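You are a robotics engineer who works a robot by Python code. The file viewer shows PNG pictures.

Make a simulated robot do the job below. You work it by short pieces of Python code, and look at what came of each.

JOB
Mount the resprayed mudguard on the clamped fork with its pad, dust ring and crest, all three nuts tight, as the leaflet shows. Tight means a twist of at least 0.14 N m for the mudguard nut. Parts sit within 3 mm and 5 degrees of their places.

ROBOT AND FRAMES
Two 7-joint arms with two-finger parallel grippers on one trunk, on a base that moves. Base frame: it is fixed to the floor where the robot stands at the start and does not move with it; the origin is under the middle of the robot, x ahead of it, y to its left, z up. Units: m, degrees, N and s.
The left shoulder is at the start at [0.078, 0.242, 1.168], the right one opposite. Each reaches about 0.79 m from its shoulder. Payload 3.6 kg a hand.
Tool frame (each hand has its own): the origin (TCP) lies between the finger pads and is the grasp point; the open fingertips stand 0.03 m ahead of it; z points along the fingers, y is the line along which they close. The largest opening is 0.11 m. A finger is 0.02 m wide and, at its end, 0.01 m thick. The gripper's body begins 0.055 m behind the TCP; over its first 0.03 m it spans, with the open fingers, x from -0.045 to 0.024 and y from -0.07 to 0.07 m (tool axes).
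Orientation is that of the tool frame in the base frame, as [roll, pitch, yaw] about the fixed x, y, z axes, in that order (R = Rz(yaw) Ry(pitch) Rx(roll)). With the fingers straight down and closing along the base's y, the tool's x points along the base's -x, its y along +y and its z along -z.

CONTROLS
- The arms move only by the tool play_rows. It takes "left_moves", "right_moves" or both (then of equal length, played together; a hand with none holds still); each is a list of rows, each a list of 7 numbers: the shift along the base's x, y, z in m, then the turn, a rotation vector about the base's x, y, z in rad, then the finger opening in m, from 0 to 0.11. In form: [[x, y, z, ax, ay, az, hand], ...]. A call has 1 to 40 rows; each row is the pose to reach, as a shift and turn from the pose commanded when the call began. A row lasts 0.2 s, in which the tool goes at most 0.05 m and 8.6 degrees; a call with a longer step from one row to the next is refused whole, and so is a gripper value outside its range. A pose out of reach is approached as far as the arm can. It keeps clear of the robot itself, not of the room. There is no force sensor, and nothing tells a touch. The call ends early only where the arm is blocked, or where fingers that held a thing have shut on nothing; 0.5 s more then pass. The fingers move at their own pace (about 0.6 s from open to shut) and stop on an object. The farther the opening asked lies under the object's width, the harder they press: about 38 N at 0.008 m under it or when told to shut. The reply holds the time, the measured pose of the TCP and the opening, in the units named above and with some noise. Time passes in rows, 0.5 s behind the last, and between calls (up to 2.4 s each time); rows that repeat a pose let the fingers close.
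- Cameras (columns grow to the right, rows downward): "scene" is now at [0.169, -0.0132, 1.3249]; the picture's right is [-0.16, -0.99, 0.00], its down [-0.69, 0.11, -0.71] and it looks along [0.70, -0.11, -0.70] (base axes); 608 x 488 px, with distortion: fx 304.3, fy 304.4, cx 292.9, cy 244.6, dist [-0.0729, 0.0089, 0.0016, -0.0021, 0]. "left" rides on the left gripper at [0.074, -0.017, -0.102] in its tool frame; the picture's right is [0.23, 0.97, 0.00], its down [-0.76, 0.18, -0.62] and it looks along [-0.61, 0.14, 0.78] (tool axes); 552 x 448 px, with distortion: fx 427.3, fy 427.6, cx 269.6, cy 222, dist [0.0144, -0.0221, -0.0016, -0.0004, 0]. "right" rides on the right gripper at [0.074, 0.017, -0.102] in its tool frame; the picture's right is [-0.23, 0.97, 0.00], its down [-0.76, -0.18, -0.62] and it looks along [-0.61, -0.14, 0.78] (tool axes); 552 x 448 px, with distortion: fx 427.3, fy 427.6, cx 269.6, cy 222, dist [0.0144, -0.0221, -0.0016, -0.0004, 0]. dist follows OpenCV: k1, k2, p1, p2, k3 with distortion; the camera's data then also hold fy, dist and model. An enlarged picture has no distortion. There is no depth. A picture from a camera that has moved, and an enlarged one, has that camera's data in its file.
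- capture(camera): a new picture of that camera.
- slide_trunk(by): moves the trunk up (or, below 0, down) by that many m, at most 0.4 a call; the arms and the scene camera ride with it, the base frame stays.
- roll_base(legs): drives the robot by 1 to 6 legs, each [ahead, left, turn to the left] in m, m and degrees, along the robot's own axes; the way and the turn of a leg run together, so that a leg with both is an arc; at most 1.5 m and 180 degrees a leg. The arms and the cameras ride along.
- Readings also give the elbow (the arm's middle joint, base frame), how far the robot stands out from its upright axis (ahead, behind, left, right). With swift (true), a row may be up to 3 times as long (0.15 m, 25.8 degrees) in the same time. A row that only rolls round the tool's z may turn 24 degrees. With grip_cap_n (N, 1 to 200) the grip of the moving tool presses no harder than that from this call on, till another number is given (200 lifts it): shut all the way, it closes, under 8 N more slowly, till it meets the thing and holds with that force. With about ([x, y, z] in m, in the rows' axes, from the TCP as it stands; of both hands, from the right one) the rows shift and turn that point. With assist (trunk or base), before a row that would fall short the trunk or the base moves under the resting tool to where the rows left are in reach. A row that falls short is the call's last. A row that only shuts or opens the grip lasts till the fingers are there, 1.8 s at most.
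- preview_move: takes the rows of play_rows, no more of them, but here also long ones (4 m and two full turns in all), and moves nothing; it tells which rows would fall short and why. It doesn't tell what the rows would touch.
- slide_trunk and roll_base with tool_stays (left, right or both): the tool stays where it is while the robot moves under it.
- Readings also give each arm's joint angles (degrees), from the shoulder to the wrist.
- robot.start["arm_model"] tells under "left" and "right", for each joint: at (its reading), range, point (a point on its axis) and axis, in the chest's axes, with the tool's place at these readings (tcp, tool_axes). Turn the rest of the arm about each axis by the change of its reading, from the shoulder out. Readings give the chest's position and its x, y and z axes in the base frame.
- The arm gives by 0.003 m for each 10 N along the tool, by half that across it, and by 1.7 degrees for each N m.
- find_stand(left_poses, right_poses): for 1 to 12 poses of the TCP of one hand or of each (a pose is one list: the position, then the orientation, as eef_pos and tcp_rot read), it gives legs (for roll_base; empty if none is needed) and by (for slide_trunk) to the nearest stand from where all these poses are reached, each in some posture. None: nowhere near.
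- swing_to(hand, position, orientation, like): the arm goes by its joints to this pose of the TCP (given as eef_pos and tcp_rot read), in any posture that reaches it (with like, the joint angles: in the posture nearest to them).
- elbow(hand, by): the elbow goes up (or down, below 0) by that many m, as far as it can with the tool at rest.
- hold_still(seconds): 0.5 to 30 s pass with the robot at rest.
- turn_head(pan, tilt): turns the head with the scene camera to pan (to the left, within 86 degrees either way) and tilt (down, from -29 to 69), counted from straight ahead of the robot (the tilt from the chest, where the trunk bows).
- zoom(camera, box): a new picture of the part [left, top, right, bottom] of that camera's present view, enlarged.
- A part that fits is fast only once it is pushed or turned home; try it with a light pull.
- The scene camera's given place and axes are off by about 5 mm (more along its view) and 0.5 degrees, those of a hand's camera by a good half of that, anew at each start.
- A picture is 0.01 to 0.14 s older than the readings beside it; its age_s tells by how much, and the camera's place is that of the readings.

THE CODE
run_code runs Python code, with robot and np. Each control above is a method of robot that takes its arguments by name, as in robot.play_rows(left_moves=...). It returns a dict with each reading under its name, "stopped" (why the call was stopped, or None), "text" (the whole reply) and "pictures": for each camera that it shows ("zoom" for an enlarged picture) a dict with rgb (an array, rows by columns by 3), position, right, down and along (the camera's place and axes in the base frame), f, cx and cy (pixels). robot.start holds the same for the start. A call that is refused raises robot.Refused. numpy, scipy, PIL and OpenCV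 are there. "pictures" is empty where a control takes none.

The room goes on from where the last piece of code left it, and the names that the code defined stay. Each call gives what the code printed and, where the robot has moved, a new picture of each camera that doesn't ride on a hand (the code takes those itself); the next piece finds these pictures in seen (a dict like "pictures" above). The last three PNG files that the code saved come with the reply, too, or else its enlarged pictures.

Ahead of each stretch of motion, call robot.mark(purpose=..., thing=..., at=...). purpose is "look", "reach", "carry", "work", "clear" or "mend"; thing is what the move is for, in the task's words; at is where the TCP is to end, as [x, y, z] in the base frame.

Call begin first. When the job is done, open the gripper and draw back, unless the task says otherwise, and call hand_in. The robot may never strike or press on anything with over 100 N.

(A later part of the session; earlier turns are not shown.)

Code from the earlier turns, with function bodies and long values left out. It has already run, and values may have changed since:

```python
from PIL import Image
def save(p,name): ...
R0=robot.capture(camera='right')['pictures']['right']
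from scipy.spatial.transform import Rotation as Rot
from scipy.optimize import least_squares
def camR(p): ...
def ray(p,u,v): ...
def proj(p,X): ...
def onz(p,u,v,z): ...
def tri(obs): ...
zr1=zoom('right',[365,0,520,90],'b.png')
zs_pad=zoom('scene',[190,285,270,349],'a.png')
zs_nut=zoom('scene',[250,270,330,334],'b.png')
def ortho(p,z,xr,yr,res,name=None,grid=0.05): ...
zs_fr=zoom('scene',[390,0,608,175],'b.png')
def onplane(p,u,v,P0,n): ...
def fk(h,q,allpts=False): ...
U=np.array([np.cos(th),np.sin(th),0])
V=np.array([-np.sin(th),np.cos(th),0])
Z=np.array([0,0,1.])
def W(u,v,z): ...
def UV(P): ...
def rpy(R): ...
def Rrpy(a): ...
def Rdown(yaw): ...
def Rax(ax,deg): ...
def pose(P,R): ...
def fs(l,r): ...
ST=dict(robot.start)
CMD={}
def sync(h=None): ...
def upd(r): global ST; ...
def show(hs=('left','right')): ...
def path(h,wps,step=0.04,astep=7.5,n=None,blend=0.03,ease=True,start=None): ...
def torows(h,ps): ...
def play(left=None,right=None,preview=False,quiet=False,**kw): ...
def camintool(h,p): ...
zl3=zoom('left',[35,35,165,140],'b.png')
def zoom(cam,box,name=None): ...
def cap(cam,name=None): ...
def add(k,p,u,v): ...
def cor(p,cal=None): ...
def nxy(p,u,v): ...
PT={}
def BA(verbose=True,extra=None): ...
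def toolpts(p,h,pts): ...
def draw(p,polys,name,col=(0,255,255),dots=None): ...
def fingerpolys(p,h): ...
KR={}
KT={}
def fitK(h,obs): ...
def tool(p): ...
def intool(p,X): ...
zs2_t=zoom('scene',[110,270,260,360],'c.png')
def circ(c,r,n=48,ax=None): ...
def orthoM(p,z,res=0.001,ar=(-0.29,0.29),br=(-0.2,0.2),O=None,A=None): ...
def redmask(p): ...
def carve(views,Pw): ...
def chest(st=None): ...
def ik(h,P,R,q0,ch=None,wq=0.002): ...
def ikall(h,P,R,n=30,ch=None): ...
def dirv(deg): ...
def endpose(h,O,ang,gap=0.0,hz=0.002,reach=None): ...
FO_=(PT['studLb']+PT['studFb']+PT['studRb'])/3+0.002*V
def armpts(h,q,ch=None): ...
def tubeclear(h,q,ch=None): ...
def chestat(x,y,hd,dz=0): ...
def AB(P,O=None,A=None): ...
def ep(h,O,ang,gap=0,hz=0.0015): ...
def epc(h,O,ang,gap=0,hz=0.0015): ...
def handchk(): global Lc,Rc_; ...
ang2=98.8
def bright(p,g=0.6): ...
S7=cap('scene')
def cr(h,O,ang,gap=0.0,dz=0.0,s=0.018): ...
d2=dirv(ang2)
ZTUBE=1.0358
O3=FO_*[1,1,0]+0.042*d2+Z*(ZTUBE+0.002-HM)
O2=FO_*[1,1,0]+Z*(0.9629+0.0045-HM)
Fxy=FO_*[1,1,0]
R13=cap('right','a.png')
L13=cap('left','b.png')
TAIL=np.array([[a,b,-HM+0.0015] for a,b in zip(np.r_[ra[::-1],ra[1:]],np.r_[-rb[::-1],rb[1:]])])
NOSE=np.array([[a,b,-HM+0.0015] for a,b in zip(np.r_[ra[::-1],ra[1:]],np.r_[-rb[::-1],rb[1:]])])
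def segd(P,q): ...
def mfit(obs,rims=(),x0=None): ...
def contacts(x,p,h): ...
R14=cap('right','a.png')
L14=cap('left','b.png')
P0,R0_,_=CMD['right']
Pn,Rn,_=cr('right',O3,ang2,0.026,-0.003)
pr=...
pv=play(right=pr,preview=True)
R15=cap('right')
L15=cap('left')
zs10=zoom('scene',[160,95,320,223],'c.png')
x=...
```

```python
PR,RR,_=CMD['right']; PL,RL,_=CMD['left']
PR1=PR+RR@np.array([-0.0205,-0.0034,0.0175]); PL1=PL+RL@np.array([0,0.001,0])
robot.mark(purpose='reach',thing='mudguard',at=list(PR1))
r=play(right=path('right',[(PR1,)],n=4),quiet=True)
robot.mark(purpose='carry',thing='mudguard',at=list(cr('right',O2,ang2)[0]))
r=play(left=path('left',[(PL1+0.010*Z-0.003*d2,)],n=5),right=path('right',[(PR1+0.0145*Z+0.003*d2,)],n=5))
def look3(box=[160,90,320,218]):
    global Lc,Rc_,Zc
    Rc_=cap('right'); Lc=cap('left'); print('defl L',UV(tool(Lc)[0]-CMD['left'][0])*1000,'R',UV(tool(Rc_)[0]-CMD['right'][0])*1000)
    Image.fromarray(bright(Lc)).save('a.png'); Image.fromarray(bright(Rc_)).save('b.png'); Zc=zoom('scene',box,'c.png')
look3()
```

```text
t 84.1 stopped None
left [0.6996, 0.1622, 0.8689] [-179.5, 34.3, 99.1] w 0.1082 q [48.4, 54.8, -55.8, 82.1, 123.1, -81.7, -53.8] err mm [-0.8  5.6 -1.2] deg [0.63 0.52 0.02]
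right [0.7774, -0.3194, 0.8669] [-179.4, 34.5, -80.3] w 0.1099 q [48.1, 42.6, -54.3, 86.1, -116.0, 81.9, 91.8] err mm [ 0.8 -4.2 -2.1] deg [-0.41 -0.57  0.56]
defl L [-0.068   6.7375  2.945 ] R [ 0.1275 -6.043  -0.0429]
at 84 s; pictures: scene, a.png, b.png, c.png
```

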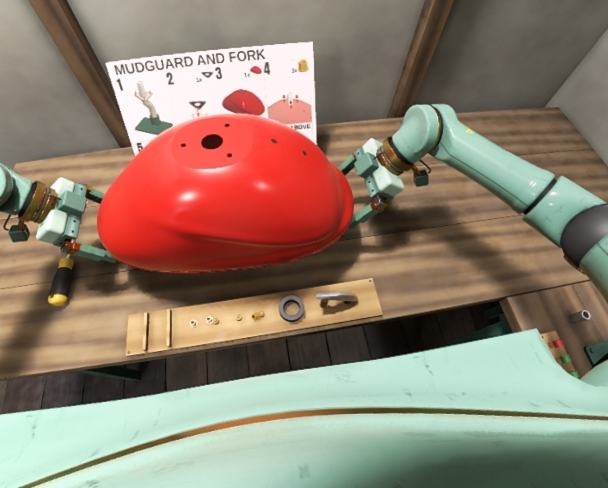

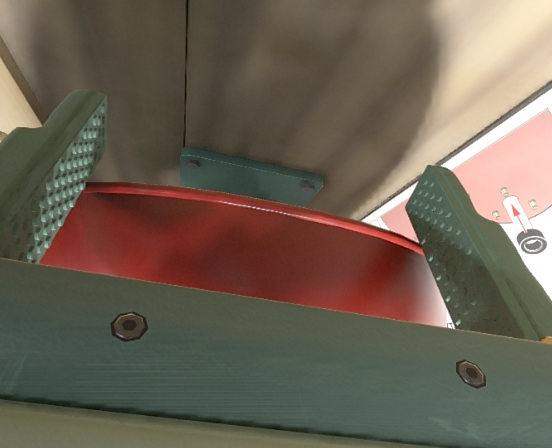

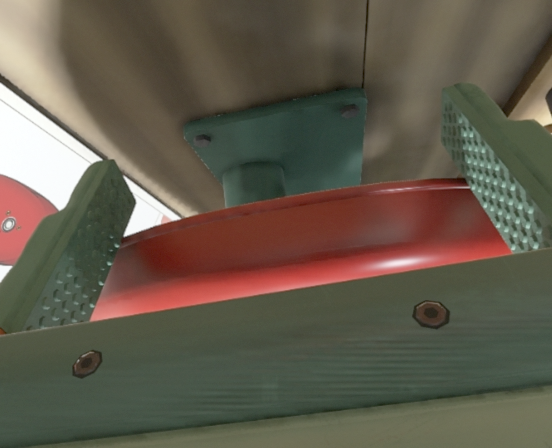

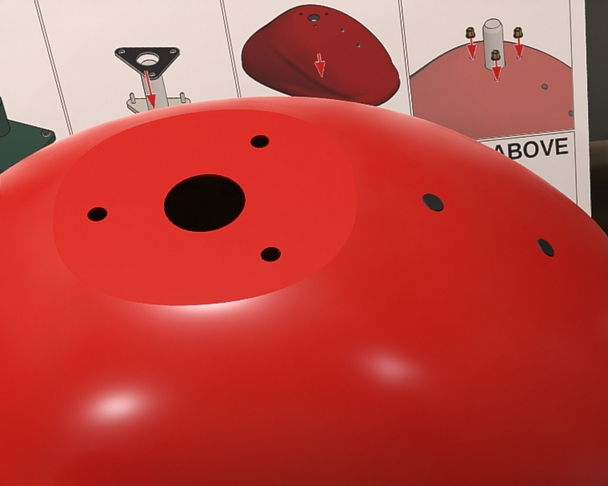

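```python
LR=[(100,182),(180,187),(260,198.5),(330,215),(400,236)]; RRm=[(140,231),(200,214),(280,197),(360,184),(450,178)]
x=mfit([(Zc,'A',97.3,214),(Zc,'B',259.7,141.3),(Zc,'C',270.7,254.3),(Zc,'O',204.5,202.8),(Zc,'g1',433,202.5),(Zc,'g2',545.7,247.5)],[(Lc,TAIL,LR),(Rc_,NOSE,RRm)])
contacts(x,Lc,'left'); contacts(x,Rc_,'right')
a1=PT['studLb']-(PT['studFb']+PT['studRb'])/2; a2=np.cross(Z,PT['studFb']-PT['studRb']); print(np.degrees(np.arctan2(a1[1],a1[0])),np.degrees(np.arctan2(a2[1],a2[0])))
def moveM(x,xt,n):
    dR=Rrpy(xt[3:])@Rrpy(x[3:]).T
    return {h:path(h,[(np.array(xt[:3])+dR@(CMD[h][0]-x[:3]),dR@CMD[h][1])],n=n) for h in('left','right')}
robot.mark(purpose='carry',thing='mudguard',at=list(cr('right',O2,ang2)[0]))
r=play(**moveM(x,[FO_[0],FO_[1],1.0425,0,0,98.7],6))
look3([200,110,340,222])
```

```text
pos [0.004  0.0397 1.0482] rpy [ 0.17 -0.69 99.19] res [ 0.6 -0.2  0.4  0.1  1.1  0.2  0.8 -0.4 -0.4  0.7 -2.   0.2 -0.1  0.1  0.4 -0.2 -0.4 -0.3 -0.3 -0.7 -1.  -0.7  0.  -0.1]
left rim in tool [[-9.9, -54.3, 9.1], [-9.8, 54.7, 8.5]]
right rim in tool [[-13.2, 54.2, 12.2], [-12.1, -54.8, 13.0]]
99.14811055246227 98.381103100565
t 85.8 stopped None
left [0.7039, 0.1203, 0.8592] [-179.8, 35.0, 98.7] w 0.1082 q [47.9, 51.3, -57.0, 84.7, 118.5, -78.4, -50.1] err mm [-1.5  5.3 -2.3] deg [0.63 0.43 0.28]
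right [0.7793, -0.3617, 0.8647] [-179.3, 33.9, -80.6] w 0.1099 q [46.6, 47.3, -53.0, 85.7, -113.2, 82.1, 87.1] err mm [ 1.8 -4.4 -1.5] deg [-0.34 -0.47  0.7 ]
defl L [ 0.3615  7.3647 -0.1139] R [-0.3628 -3.6349 -0.1545]
at 86 s; pictures: scene, a.png, b.png, c.png
```

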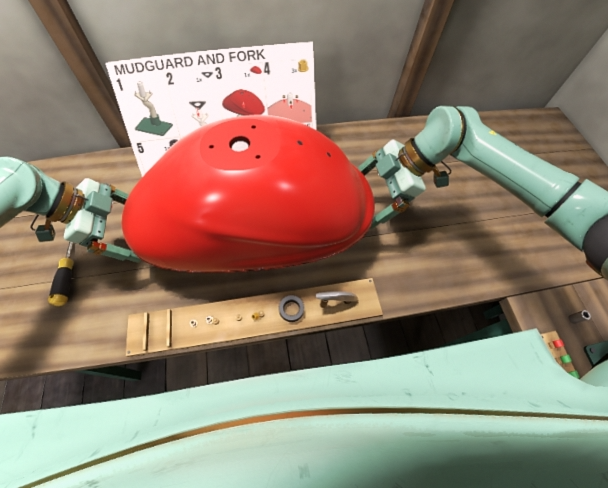

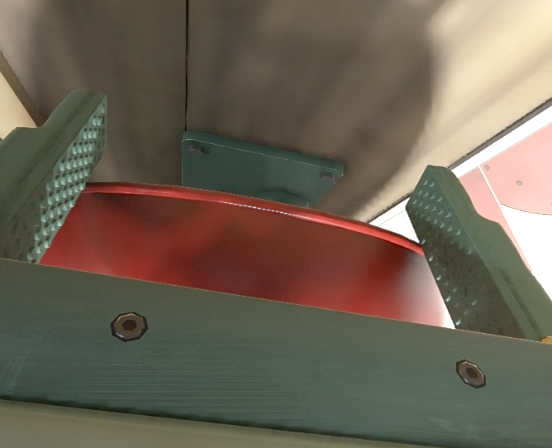

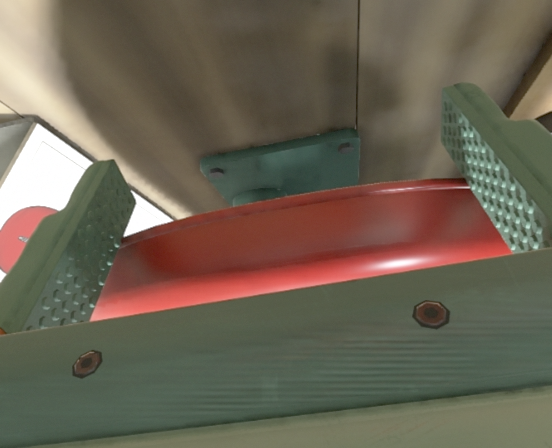

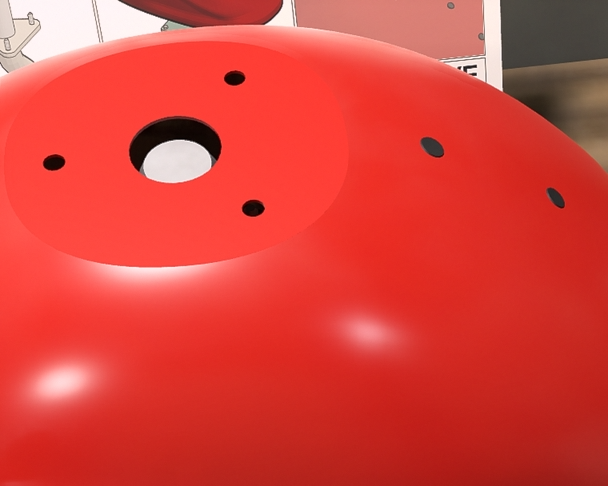

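```python
x=mfit([(Zc,'A',54,162.3),(Zc,'B',234.5,78),(Zc,'C',253.3,208.3),(Zc,'O',175.3,149.3),(Zc,'g1',432.3,147),(Zc,'g2',555.7,197.7)],[(Lc,TAIL,LR),(Rc_,NOSE,RRm)])
z=zoom('scene',[205,115,275,171]); draw(cor(z),[circ(Fxy+ZTUBE*Z,0.0122)],'a.png');
print(z['position'],S7['position'],z['along'],S7['along'])
```

```text
pos [0.0011 0.     1.0413] rpy [ 0.03  0.61 98.25] res [ 1.1  0.2  0.8  0.2 -0.   0.1  0.5 -0.4 -0.8  0.7 -1.3 -0.3  0.6  0.3  0.5 -0.3 -0.5  0.  -0.3 -0.6 -0.9 -0.4  0.   0.1]
[ 0.3955 -0.192   1.3635] [ 0.3946 -0.1929  1.3638] [ 0.4696 -0.0074 -0.8828] [ 0.4702 -0.0067 -0.8826]
at 86 s; pictures: a.png
```

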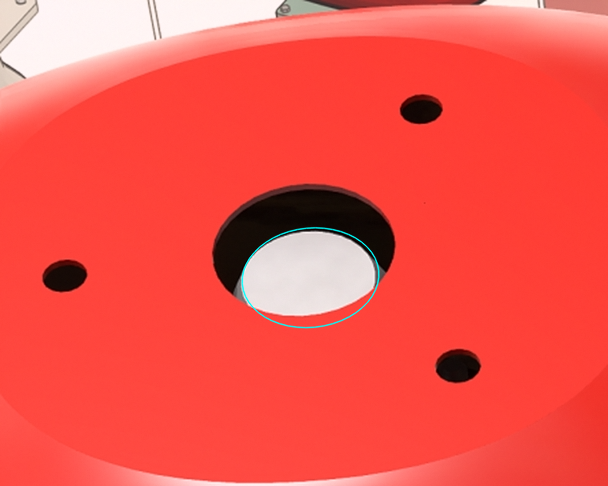

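```python
robot.mark(purpose='carry',thing='mudguard',at=list(cr('right',O2,ang2)[0]))
pp=moveM(x,list(Fxy-0.0004*U+1.039*Z)+[0,0.1,98.7],1)
for h in pp: pp[h]+=path(h,[(pp[h][-1][0]-0.057*Z,)],n=8,start=pp[h][-1])
r=play(**pp)
look3([200,130,340,242])
```

```text
t 88.0 stopped None
left [0.7009, 0.1211, 0.8032] [-179.9, 34.6, 99.2] w 0.1082 q [43.4, 46.9, -56.6, 76.8, 115.0, -74.0, -57.8] err mm [-1.   5.  -1.2] deg [0.53 0.37 0.39]
right [0.7789, -0.36, 0.8025] [-179.5, 34.4, -80.2] w 0.1099 q [43.6, 41.9, -54.2, 75.0, -112.0, 77.4, 80.1] err mm [ 1.2 -4.2 -2.3] deg [-0.38 -0.28  0.76]
defl L [0.045  7.1858 1.6011] R [ 1.0383 -5.3014 -0.6553]
at 88 s; pictures: scene, a.png, b.png, c.png
```

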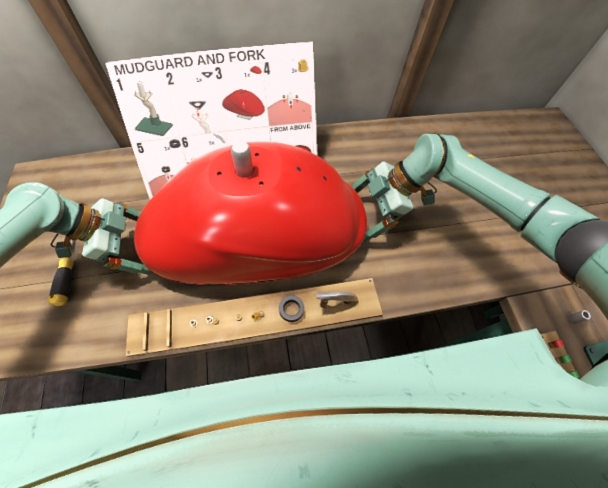

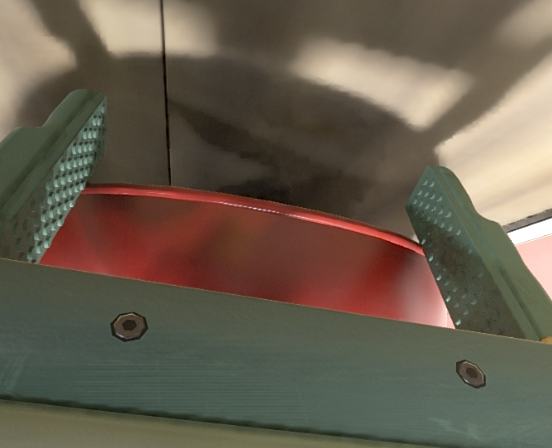

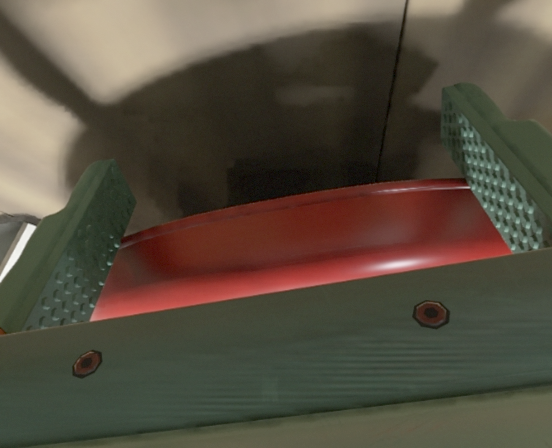

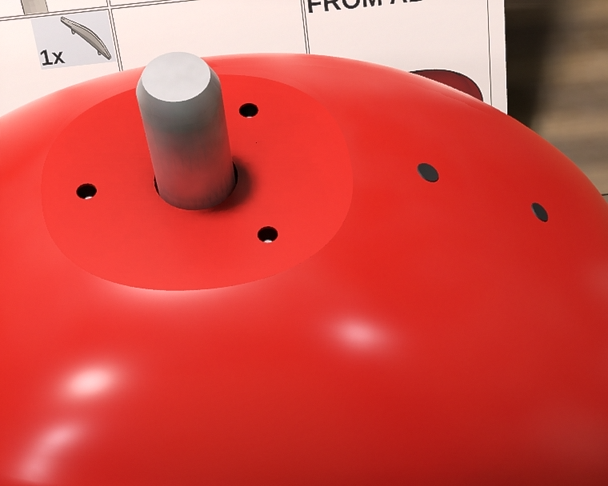

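```python
x=mfit([(Zc,'A',86.5,191),(Zc,'B',248.3,110.3),(Zc,'C',267.5,234.3),(Zc,'g1',428.5,172.5),(Zc,'g2',540,212.3)],[(Lc,TAIL,LR),(Rc_,NOSE,RRm)])
r=play(left=path('left',[(CMD['left'][0]-0.0115*Z,)],n=4),right=path('right',[(CMD['right'][0]-0.0105*Z,)],n=4))
look3([205,140,285,204])
```

```text
pos [ 0.0003 -0.0002  0.9823] rpy [ 0.25 -0.29 98.96] res [ 1.4 -0.2  1.2  0.1  1.  -0.  -1.1  0.8 -2.1 -0.   0.4  0.2  0.4 -0.4 -0.7 -0.3 -0.4 -0.7 -1.  -0.6  0.1 -0.1]
t 89.3 stopped None
left [0.7005, 0.1208, 0.7913] [-179.8, 34.6, 99.3] w 0.1082 q [42.7, 45.7, -56.5, 74.8, 114.6, -73.4, -59.5] err mm [-1.4  4.7 -1.6] deg [0.51 0.45 0.43]
right [0.7771, -0.3608, 0.7927] [-179.7, 34.4, -80.6] w 0.1099 q [43.1, 41.1, -54.3, 73.3, -111.8, 76.6, 79.2] err mm [-0.6 -5.  -1.6] deg [-0.41 -0.12  0.48]
defl L [-0.28    7.3362  3.3525] R [-0.2363 -5.4088  0.3335]
at 89 s; pictures: scene, a.png, b.png, c.png
```

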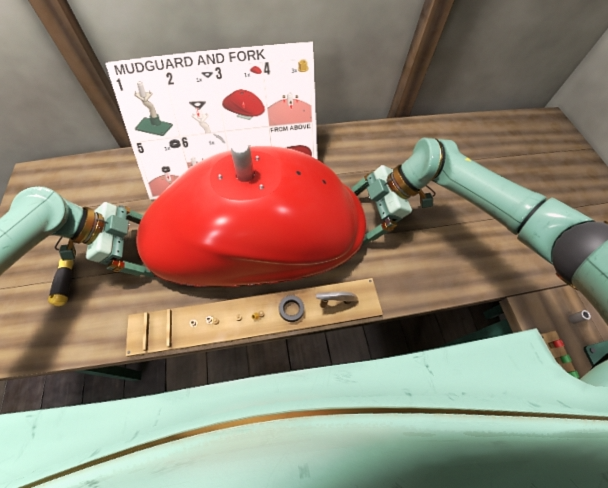

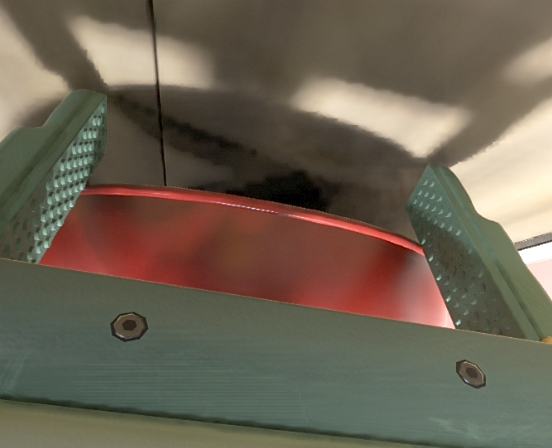

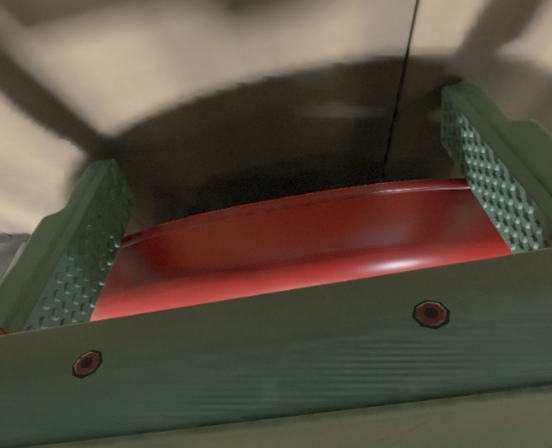

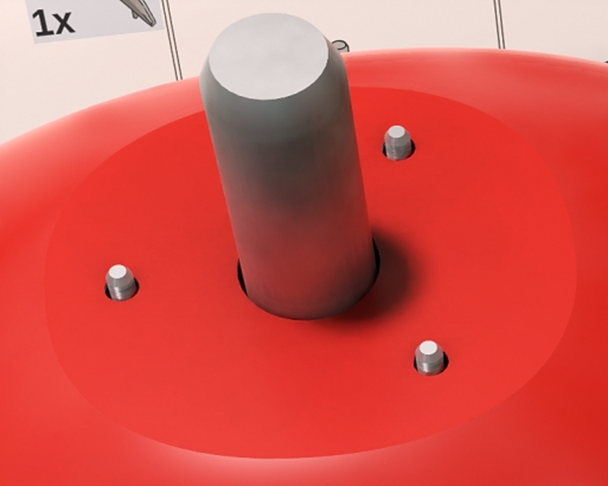

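```python
def hexfit(p,uvs,z):
    P=np.array([onz(cor(p),*uv,z) for uv in uvs])[:,:2]
    def res(x):
        D=P-x[:2]; a=np.arctan2(D[:,1],D[:,0]); return np.r_[np.hypot(*D.T)-x[2],((a-x[3]+np.pi/6)%(np.pi/3)-np.pi/6)*x[2]]*1000
    best=min((least_squares(res,[*P.mean(0),0.0058,a0],x_scale=[.001,.001,.001,.1]) for a0 in(0,0.35,0.7)),key=lambda s:s.cost); x=best.x
    print('centre',x[:2],'AF',round(x[2]*1732,2),'flat normal',round((np.degrees(x[3])+30)%60,1),best.fun.round(2)); return x
hexfit(zl3,[(397,209),(442,203),(471,235),(462,272),(421,277),(391,246)],0.7827)
hexfit(zl3,[(169,170),(210,168),(241,202),(161,207),(234,238)],0.7827)
hexfit(zs_pad,[(532,145),(549,154),(551,171),(533,180),(516,171),(514,154)],0.7827)
print(np.linalg.norm(onz(cor(zl3),396,205,0.7735)-onz(cor(zl3),495,222,0.7735)), onz(cor(zl3),445.5,213,0.7735))
print('peg dir',np.degrees(np.arctan2(*(PT['peg1']-PT['nut2'])[1::-1])),np.linalg.norm((PT['peg1']-PT['nut2'])[:2]))
fl=tri([(cor(zs_nut),493,197),(cor(zr1),98,201.5),(cor(zs2_t),357,223)]); print(fl,PT['nut3']-fl[0])
P_,R_=tool(R0)
for uv in [(331,429),(367,374),(381,366),(405,322),(443,263),(462,257),(474,231),(186,243)]:
    print(uv,(R_.T@(onplane(cor(zs_fr),*uv,P_+R_@[0.01,0,0],R_[:,0])-P_)*1000).round(1))
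zs_n3=zoom('scene',[232,295,282,335],'a.png')
```

```text
centre [ 0.5378 -0.006 ] AF 10.18 flat normal 29.1 [ 0.06  0.11  0.   -0.05 -0.01 -0.07  0.3  -0.31  0.07  0.06 -0.16  0.05]
centre [ 0.5445 -0.0366] AF 9.91 flat normal 25.5 [ 0.04 -0.02 -0.12  0.01  0.09 -0.04 -0.02 -0.   -0.01  0.08]
centre [ 0.5377 -0.0059] AF 10.02 flat normal 24.9 [ 0.12 -0.45  0.36  0.08 -0.47  0.38  0.2  -0.12 -0.11  0.2  -0.09 -0.08]
0.014091424898454283 [ 0.5373 -0.0062  0.7735]
peg dir -102.10381775397177 0.013110918069915092
(array([ 0.551 , -0.1279,  0.7782]), [0.4, 0.2, 0.5]) [-0.0039  0.0048  0.0074]
(331, 429) [ 10.  -63.1  26.4]
(367, 374) [ 10.  -64.1   0.7]
(381, 366) [ 10.  -68.7  -2.5]
(405, 322) [ 10.  -66.9 -21. ]
(443, 263) [ 10.  -67.4 -43.3]
(462, 257) [ 10.  -74.4 -45.2]
(474, 231) [ 10.  -72.3 -54.2]
(186, 243) [ 10.   47.2 -53.5]
at 89 s; pictures: a.png
```

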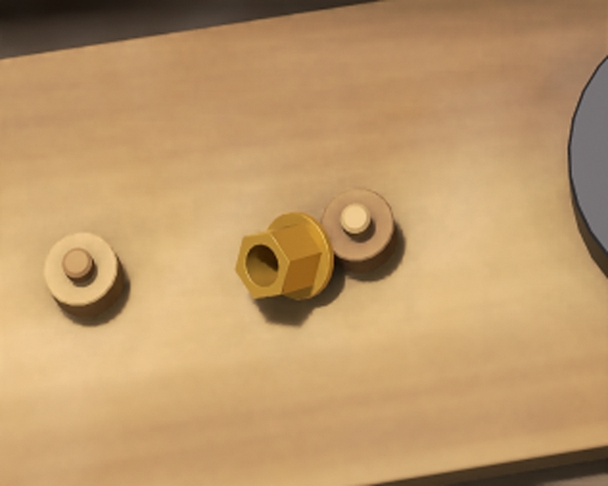

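```python
PL,RL,_=CMD['left']; PR,RR,_=CMD['right']
robot.mark(purpose='clear',thing='mudguard',at=list(PL+0.03*d2))
pl=[[PL+s*d2+dz*Z,RL,0.11] for s,dz in((.002,0),(.005,0),(.008,0),(.011,0),(.016,0.001),(.024,0.007),(.033,0.018))]
pr=[[PR-s*d2+dz*Z,RR,0.11] for s,dz in((.002,0),(.005,0),(.008,0),(.011,0),(.016,0.001),(.024,0.007),(.033,0.018))]
r=play(left=pl,right=pr)
zs11=zoom('scene',[205,140,285,204],'a.png')
N1=np.array([0.5378,-0.006,0.7827])
robot.mark(purpose='reach',thing='first nut',at=list(N1+0.021*Z))
pl=path('left',[(CMD['left'][0]+0.10*Z-0.02*U,Rax(U,12)@RL),(N1+0.13*Z+0.03*V,Rdown(-20),0.02),(N1+0.047*Z,Rdown(-3),0.02)],astep=8.2)
print(pl[3][1][:,2],RL[:,2])
pr=path('right',[(CMD['right'][0]+0.08*Z-0.01*d2,),(W(0.60,-0.56,0.98),Rdown(98.7),0.07)],n=len(pl)-3)
pv=play(left=pl,right=pr,preview=True)
```

```text
t 91.3 stopped None
left [0.6955, 0.1503, 0.8129] [179.7, 35.0, 98.4] w 0.1078 q [44.1, 49.9, -56.5, 75.5, 119.7, -75.8, -61.9] err mm [-1.4  1.6  2. ] deg [ 0.18 -0.02 -0.18]
right [0.7825, -0.3897, 0.8125] [-179.8, 34.9, -80.9] w 0.1099 q [43.9, 45.0, -53.3, 74.3, -109.1, 79.3, 76.4] err mm [-0.3 -1.3  0.2] deg [0.07 0.05 0.23]
[ 0.0726 -0.3637 -0.9287] [ 0.0905 -0.569  -0.8174]
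every row is in reach
at 91 s; pictures: scene, a.png
```

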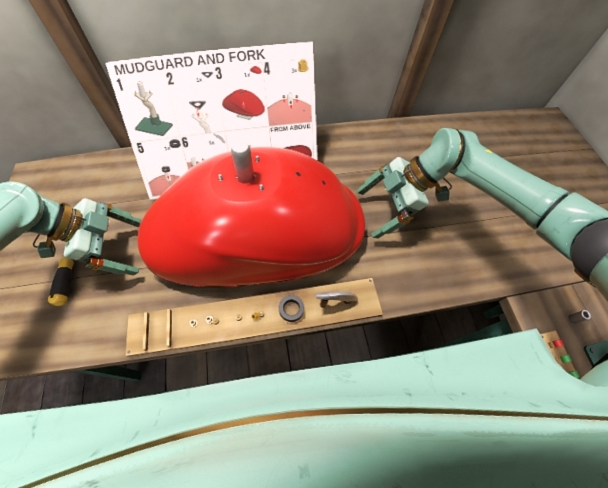

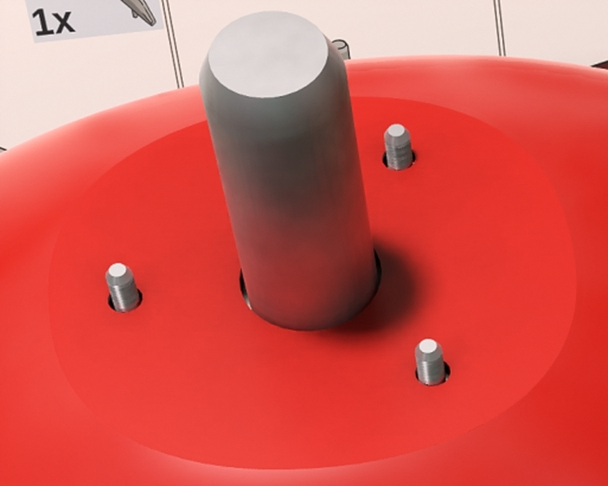

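```python
robot.mark(purpose='reach',thing='first nut',at=list(N1+0.021*Z))
r=play(left=pl,right=pr); print(ST['left_elbow'],r['text'].split('\n')[11:13])
def zat(cam,X,half=40,name=None,dv=0):
    p=cap(cam); uv=proj(cor(p),X)[0]; H,Wd=p['rgb'].shape[:2]; hv=half*H/Wd
    u=min(max(uv[0],half),Wd-half); v=min(max(uv[1]+dv,hv),H-hv)
    return zoom(cam,[u-half,v-hv,u+half,v+hv],name)
L16=cap('left','a.png'); zl16=zat('left',N1,75,'b.png',20); print(intool(L16,N1)*1000)
```

```text
t 94.8 stopped None
left [0.5353, -0.0044, 0.8315] [-179.9, 0.0, 177.0] w 0.0194 q [51.0, 43.8, -85.7, 126.3, 80.7, -105.3, 104.4] err mm [-2.5  1.6  1.8] deg [-0.1   0.01 -0.  ]
right [0.6771, -0.4634, 0.9809] [-179.9, -0.1, -81.1] w 0.0707 q [61.2, 71.1, -62.0, 126.3, -138.8, 112.2, 104.8] err mm [-0.7 -0.6  0.9] deg [-0.08 -0.11  0.2 ]
[0.4382, 0.2633, 1.0567] ["left joints allow a turn about the tool's z of: [280.0, -70.0]", "right joints allow a turn about the tool's z of: [90.0, -280.0]"]
[ 0.2534  0.0101 51.2631]
at 95 s; pictures: scene, a.png, b.png
```

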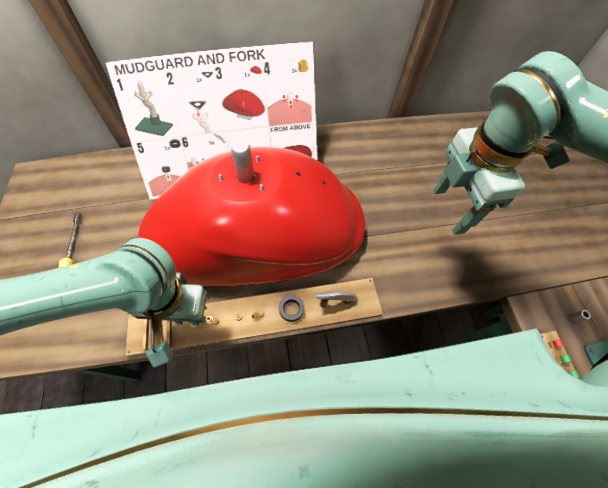

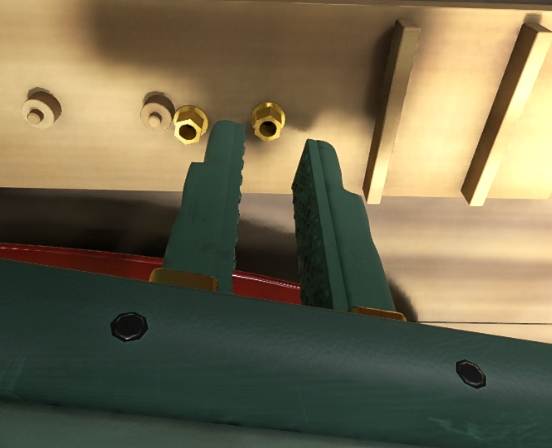

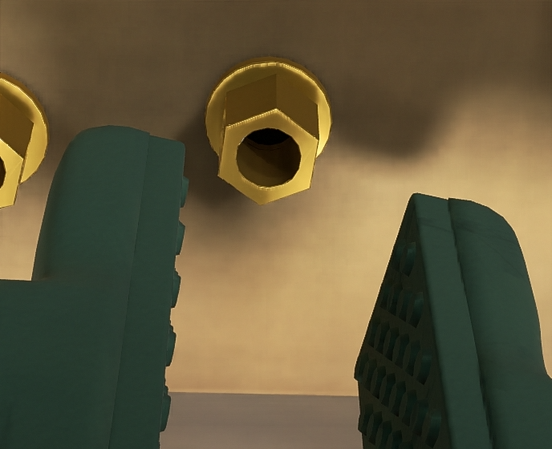

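```python
def camfix(obs):
    """shift of the camera (world) that best explains known points; obs: (pic,X,u,v)"""
    def res(t): return np.concatenate([(proj(cor(p),X-t)[0]-[u,v])/p['f']*np.linalg.norm(X-p['position'])/0.0002 for p,X,u,v in obs]+[t/0.001])
    s=least_squares(res,np.zeros(3),x_scale=0.001); print('cam shift',s.x*1000,s.fun.round(1)); return s.x
t=camfix([(zl16,N1,268.5,157),(L16,PT['peg1'],154.5,120.5),(L16,PT['peg2'],33.5,117),(L16,np.array([0.5445,-0.0366,0.7827]),187.5,131.5)])
print(intool(L16,N1-t)*1000)
hexfit(zl16,[(276,108),(318,139),(310,187),(260,205),(218,174),(227,126)],0.7827-t[2]);
hexfit(zl16,[(276,108),(318,139),(310,187),(260,205),(218,174),(227,126)],0.7827);
```

```text
cam shift [-0.5832  0.6189 -0.1999] [ 0.4 -0.8 -0.7  0.3  0.1  1.   0.3 -0.8 -0.6  0.6 -0.2]
[-0.3635 -0.5762 51.0658]
centre [ 0.5386 -0.0067] AF 9.74 flat normal 31.2 [-0.05 -0.02  0.04  0.07  0.06 -0.09  0.04  0.03  0.08 -0.01 -0.09 -0.06]
centre [ 0.5387 -0.0067] AF 9.75 flat normal 31.2 [-0.05 -0.02  0.04  0.07  0.06 -0.09  0.04  0.03  0.08 -0.01 -0.09 -0.06]
at 95 s; pictures: none, as the robot has not moved
```

```python
P0,R0_,_=CMD['left']; G=P0+R0_@np.array([-0.0005,-0.00065,0.029]); Rg=Rdown(0.5)
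robot.mark(purpose='reach',thing='first nut',at=list(G))
r=play(left=path('left',[(G,Rg)],n=4)+[[G,Rg,0.0]],grip_cap_n=25)
zl17=zoom('left',[200,85,340,199],'a.png'); print(intool(zl17,N1-t)*1000)
ZM=0.9674
q=cor(zs11); STUD={k:onz(q,*uv,0.9768) for k,uv in dict(A=(117.7,269.7),B=(396.7,129),C=(428,345.7)).items()}; print(STUD,[PT[k] for k in('studLb','studFb','studRb')])
if 0.007<ST['left_width']<0.0115:
    robot.mark(purpose='carry',thing='first nut',at=list(STUD['A']+0.03*Z))
    pl=path('left',[(G+0.04*Z,),(G+0.19*Z+0.03*U,Rdown(15)),(STUD['A']+0.075*Z-0.04*U+0.012*V,Rdown(50)),(STUD['A']+0.045*Z,Rdown(60))],blend=0.02)
    pv=play(left=pl,preview=True)
    if 'every row' in pv['text']: r=play(left=pl); print([l for l in r['text'].split('\n') if 'allow' in l])
    zl18=zoom('left',[190,55,350,185],'b.png'); zs12=zat('scene',STUD['A'],35,'c.png',-8)
```

```text
t 97.6 stopped None
left [0.5374, -0.0053, 0.8031] [180.0, 0.1, -179.6] w 0.0092 q [47.5, 42.5, -86.0, 121.6, 75.4, -101.4, 104.0] err mm [-0.9  1.4  2.4] deg [ 0.  -0.1 -0.1]
[-0.3522 -1.6142 21.7889]
{'A': array([ 0.7354, -0.0777,  0.9768]), 'B': array([ 0.7772, -0.1382,  0.9768]), 'C': array([ 0.7137, -0.1477,  0.9768])} [array([ 0.7347, -0.0782,  0.9631]), array([ 0.7767, -0.1386,  0.9627]), array([ 0.7137, -0.1479,  0.9628])]
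every row is in reach
t 100.6 stopped None
left [0.7349, -0.0769, 1.0231] [179.7, 0.1, -120.0] w 0.0092 q [90.6, 19.6, -85.1, 91.5, 122.4, -114.2, 161.2] err mm [-0.5  0.8  1.3] deg [0.24 0.21 0.  ]
["left joints allow a turn about the tool's z of: [360.0, -50.0]"]
at 101 s; pictures: scene, a.png, b.png, c.png
```

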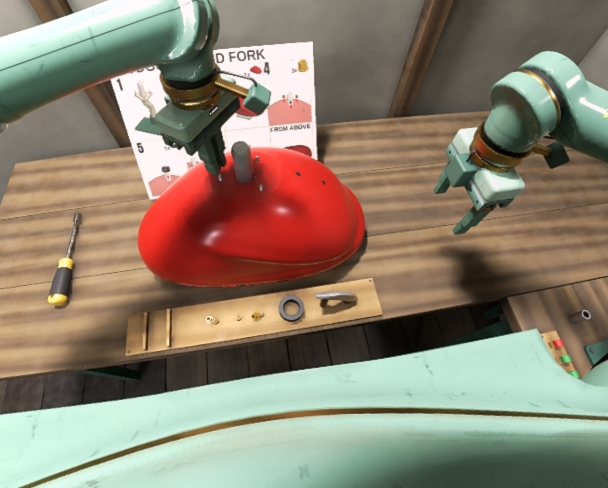

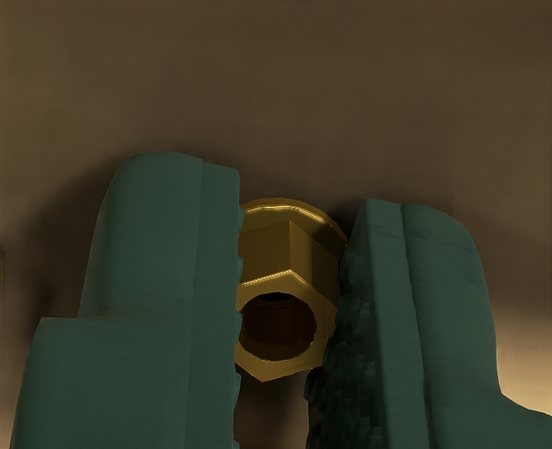

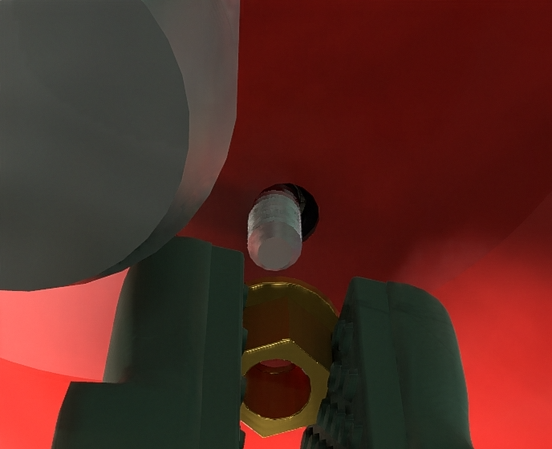

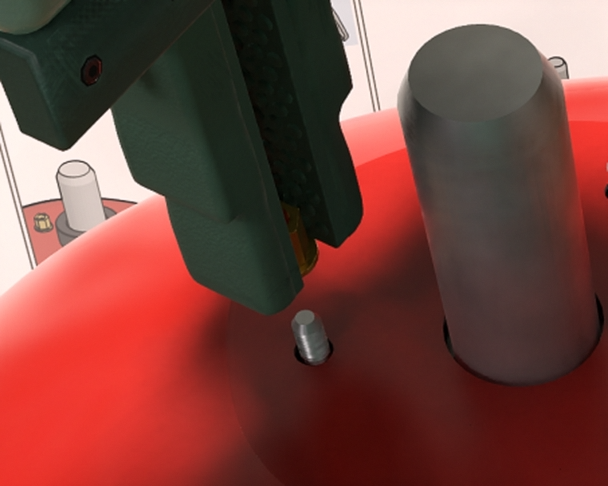

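```python
def tray(p,u,v,z):
    """point at tool depth z on a hand picture's ray (tool frame)"""
    h=p['cam']; dd=KR[h]@np.r_[nxy(p,u,v),1]; return KT[h]+dd*(z-KT[h][2])/dd[2]
zs_=intool(zl18,STUD['A'])[2]; print(intool(zl18,STUD['A'])*1000)
nt=tray(zl18,276.5,388.5,0.0218); st_=tray(zl18,274.5,250,zs_); print(nt*1000,st_*1000,tray(zl18,291,209,zs_+0.0094)*1000)
P_,R_=tool(zl18); Pfix=STUD['A']-R_@st_
def nutpolys(P,R,nt):
    top=P+R@nt; ax=R[:,2]; hexp=[top+R@[0.00577*np.cos(a),0.00577*np.sin(a),0] for a in np.radians(np.arange(0,361,60))]
    return [np.array(hexp),circ(top+ax*0.009,0.007,ax=ax),circ(top+ax*0.0103,0.007,ax=ax)]
tips=[Pfix+np.array([[.0095,s*.0055,0],[.0095,s*.0055,.0295],[-.0095,s*.0055,.0295],[-.0095,s*.0055,0]])@R_.T for s in(1,-1)]
draw(cor(zs12),nutpolys(Pfix,R_,nt)[2:]+tips,'a.png',dots=[STUD['A']]); draw(cor(zl18),nutpolys(P_,R_,nt)+[circ(Fxy+ZTUBE*Z+P_-Pfix,0.012)],'b.png');
```

```text
[ 2.0519  0.4656 49.5205]
[-0.1675  0.0283 21.8   ] [ 0.8034 -0.2929 49.5205] [ 1.7976  1.471  58.9205]
at 101 s; pictures: a.png, b.png
```

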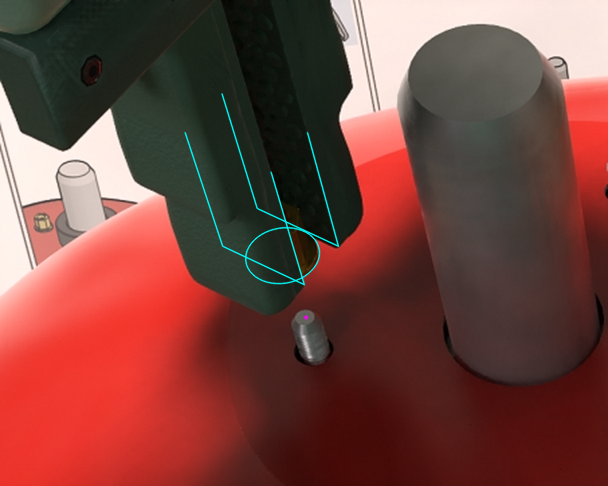

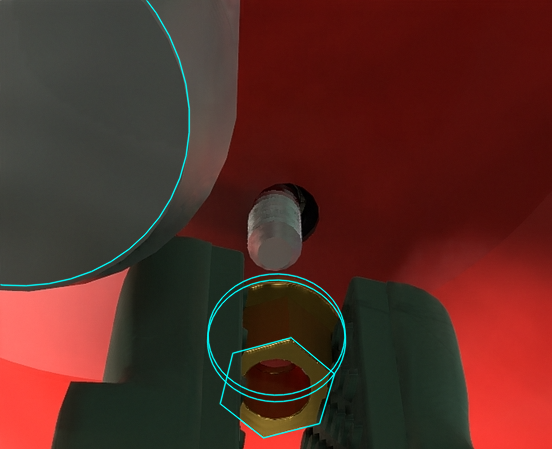

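```python
P0,R0_,_=CMD['left']; Pa=P0+R0_@np.array([0.00095,-0.0003,0.0])
robot.mark(purpose='carry',thing='first nut',at=list(Pa-0.0225*Z))
r=play(left=[[Pa-dz*Z,R0_,0.0] for dz in(0.006,0.013,0.017,0.020,0.0225)])
zl19=zoom('left',[190,55,350,185],'a.png'); zs13=zat('scene',STUD['A'],35,'b.png',-8); print(intool(zl19,STUD['A'])*1000)
Zc=zoom('scene',[230,140,340,228],'c.png')
```

```text
t 101.9 stopped None
left [0.7337, -0.0774, 1.0033] [179.9, 0.1, -120.3] w 0.0092 q [88.0, 19.5, -85.5, 91.2, 118.9, -112.3, 159.8] err mm [-1.5  1.3  4. ] deg [ 0.14  0.04 -0.3 ]
[ 0.944   0.4148 27.6333]
at 102 s; pictures: scene, a.png, b.png, c.png
```

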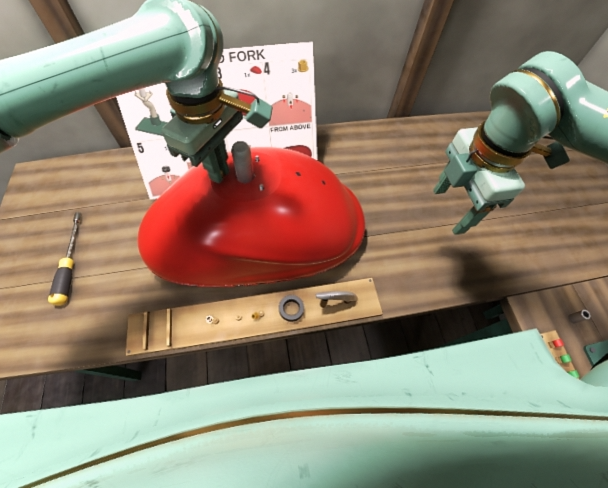

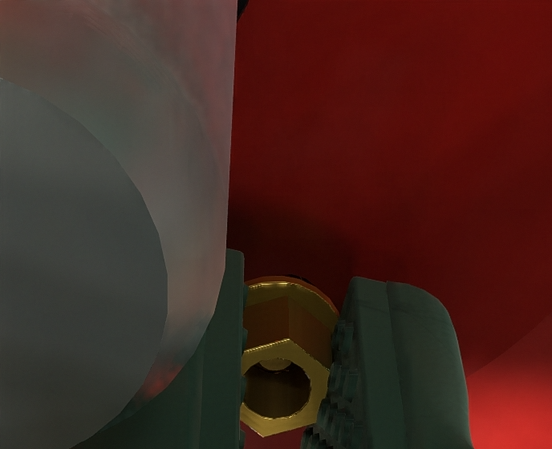

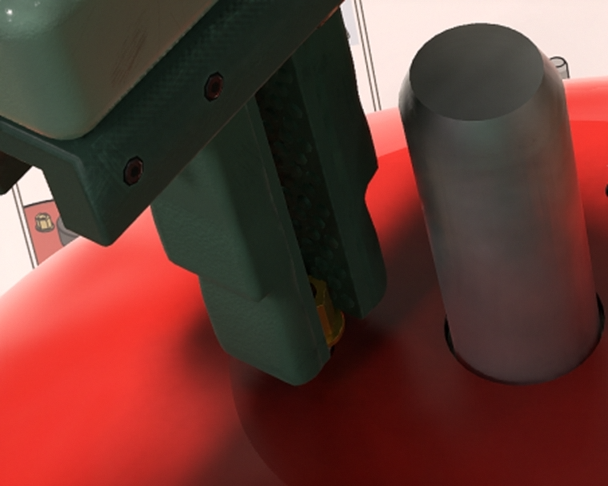

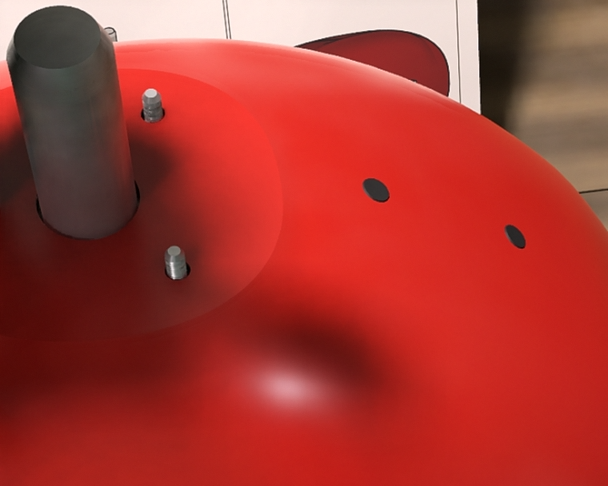

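```python
x=mfit([(zs11,'A',125,300.5),(zs11,'B',399.3,159.7),(zs11,'C',433,373),(zs11,'O',310.5,278),(Zc,'g1',376,190),(Zc,'g2',515.3,236.7)])
def roll(h,deg,w,dz=0.0,start=None,maxstep=23.5):
    P,R,_=start or CMD[h]; n=int(np.ceil(abs(deg)/maxstep)); v=np.ones(n)
    return [[P+dz*f*Z,R@Rax(Z,deg*f),w] for f in np.cumsum(v)/v.sum()]
robot.mark(purpose='work',thing='first nut',at=list(CMD['left'][0]))
r=play(left=roll('left',300,0.0,-0.0003),grip_cap_n=200)
za=zat('scene',STUD['A'],35,None,-8); zb=zoom('left',[190,55,350,185]); print(intool(zb,STUD['A'])*1000)
save(za,'a.png'); save(zb,'b.png')
```

```text
pos [-0.0016  0.0003  0.9691] rpy [ 0.23  0.25 99.26] res [ 0.1  0.4 -0.3 -0.1  0.  -0.1  0.1 -0.7 -0.1  0.6  0.1 -0.2  0.   0. ]
t 104.9 stopped None
left [0.7351, -0.0778, 1.0013] [-179.9, 0.1, -59.9] w 0.0093 q [69.9, 14.4, -61.3, 91.3, 119.0, -142.5, -126.7] err mm [-0.1  0.9  2.3] deg [ 0.14 -0.04  0.1 ]
[-1.1024 -0.7284 27.4544]
at 105 s; pictures: scene, a.png, b.png
```

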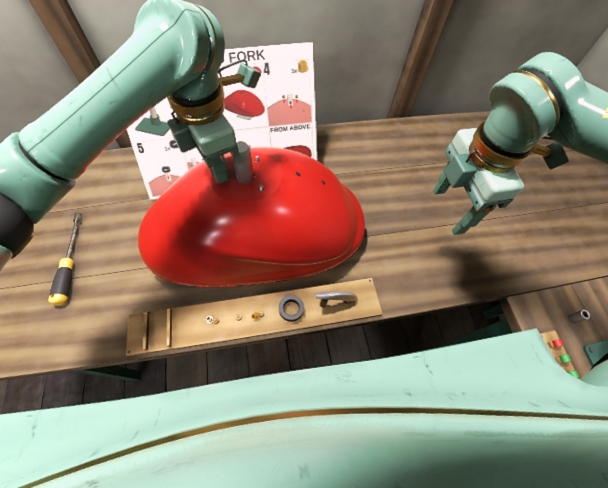

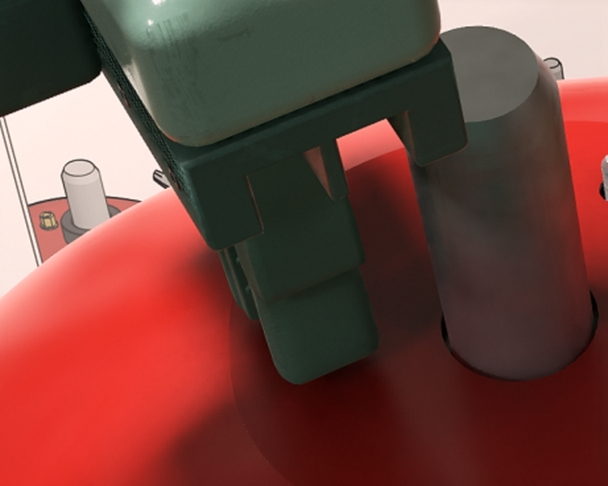

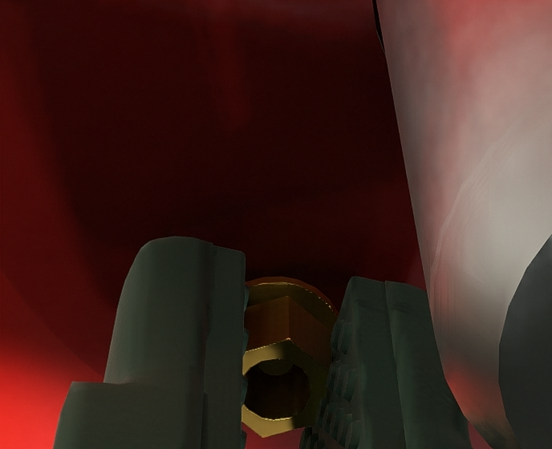

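```python
P0,R0_,_=CMD['left']; op=[P0+0.001*Z,R0_,0.016]
r=play(left=[op]+roll('left',-300,0.016,start=op)); print(ST['left_elbow'])
za=zat('scene',STUD['A'],35,None,-8); zb=zoom('left',[190,55,350,185]); print(intool(zb,STUD['A'])*1000)
Image.fromarray(bright(za)).save('a.png'); Image.fromarray(bright(zb)).save('b.png')
```

```text
t 108.4 stopped None
left [0.7352, -0.0776, 1.0006] [180.0, 0.1, -119.8] w 0.016 q [106.0, 17.3, -109.7, 91.6, 124.5, -87.0, 148.8] err mm [0.  1.1 0.6] deg [ 0.09 -0.05  0.2 ]
[0.5833, 0.1559, 1.2677]
[-0.2287  0.4954 26.268 ]
at 108 s; pictures: scene, a.png, b.png
```

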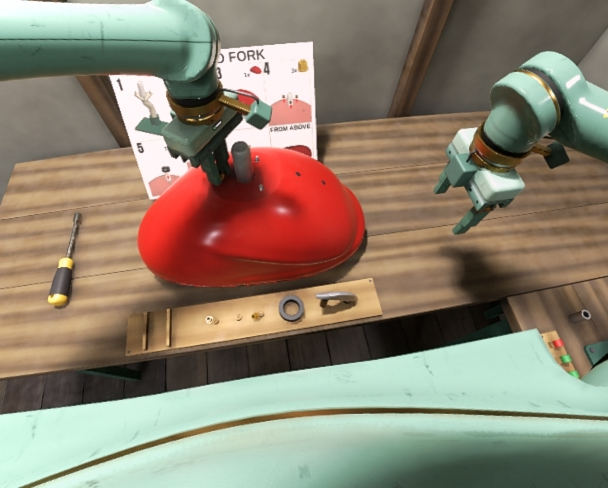

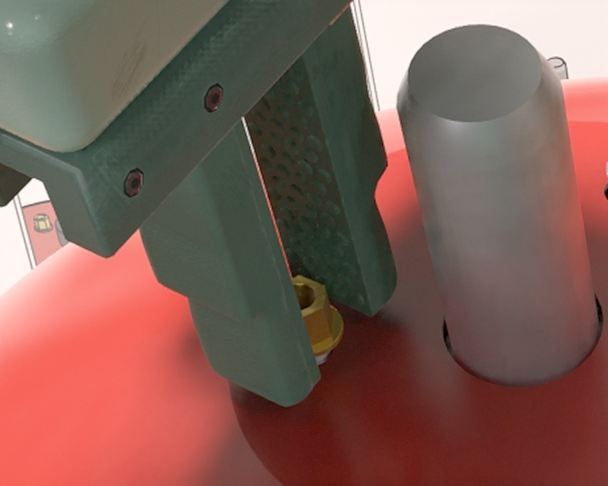

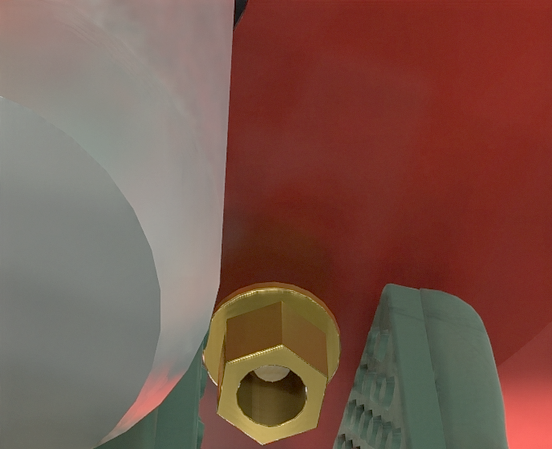

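```python
za1,zb1=za,zb
print(tray(zb,271,397,0.0204)*1000)
Pn,Rn,_=CMD['left']; Pn=Pn+0.0016*Z+Rn@np.array([0,-0.0002,0])
def stroke(h,P,R,deg=300,push=0.0015,adv=0.0008,back=True,wo=0.016):
    rows=[]
    if np.linalg.norm(P-CMD[h][0])>0.0004 or Rot.from_matrix(R@CMD[h][1].T).magnitude()>0.02: rows+=[[P,R,CMD[h][2]]]
    else: P,R=CMD[h][:2]
    rows+=[[P,R,0.0]]; rr=roll(h,deg,0.0,start=rows[-1])
    for i,p_ in enumerate(rr): p_[0]=P-Z*(min(1,(i+1)/2)*(push-adv)+adv*(i+1)/len(rr))
    r=play(**{h:rows+rr}); 
    return r
def back(h,P,R,deg=300,wo=0.016,quiet=False):
    Pc,Rc,_=CMD[h]; rows=[[Pc,Rc,wo]]; rows+=roll(h,-deg,wo,start=[P,Rc,wo]); return play(**{h:rows},quiet=quiet)
robot.mark(purpose='work',thing='first nut',at=list(Pn))
stroke('left',Pn,Rn,push=0.002); Pn=Pn-0.0008*Z
back('left',Pn,Rn)
za=zat('scene',STUD['A'],35,None,-8); zb=zoom('left',[190,55,350,185]); print(intool(zb,STUD['A'])*1000)
Image.fromarray(bright(za)).save('a.png'); Image.fromarray(bright(zb)).save('b.png')
```

```text
[-0.3842 -0.47   20.4   ]
t 112.3 stopped None
left [0.7347, -0.0775, 1.0022] [179.9, 0.2, -60.5] w 0.0091 q [70.9, 14.8, -62.6, 91.2, 119.0, -140.8, -127.9] err mm [-0.6  1.3  2.6] deg [ 0.12  0.19 -0.5 ]
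t 115.7 stopped None
left [0.736, -0.0774, 1.0008] [179.8, 0.0, -119.9] w 0.0161 q [106.7, 17.0, -110.7, 91.3, 125.0, -86.0, 148.0] err mm [ 0.7  1.4 -0. ] deg [0.1  0.17 0.1 ]
[ 0.836   0.953  27.1682]
at 116 s; pictures: scene, a.png, b.png
```

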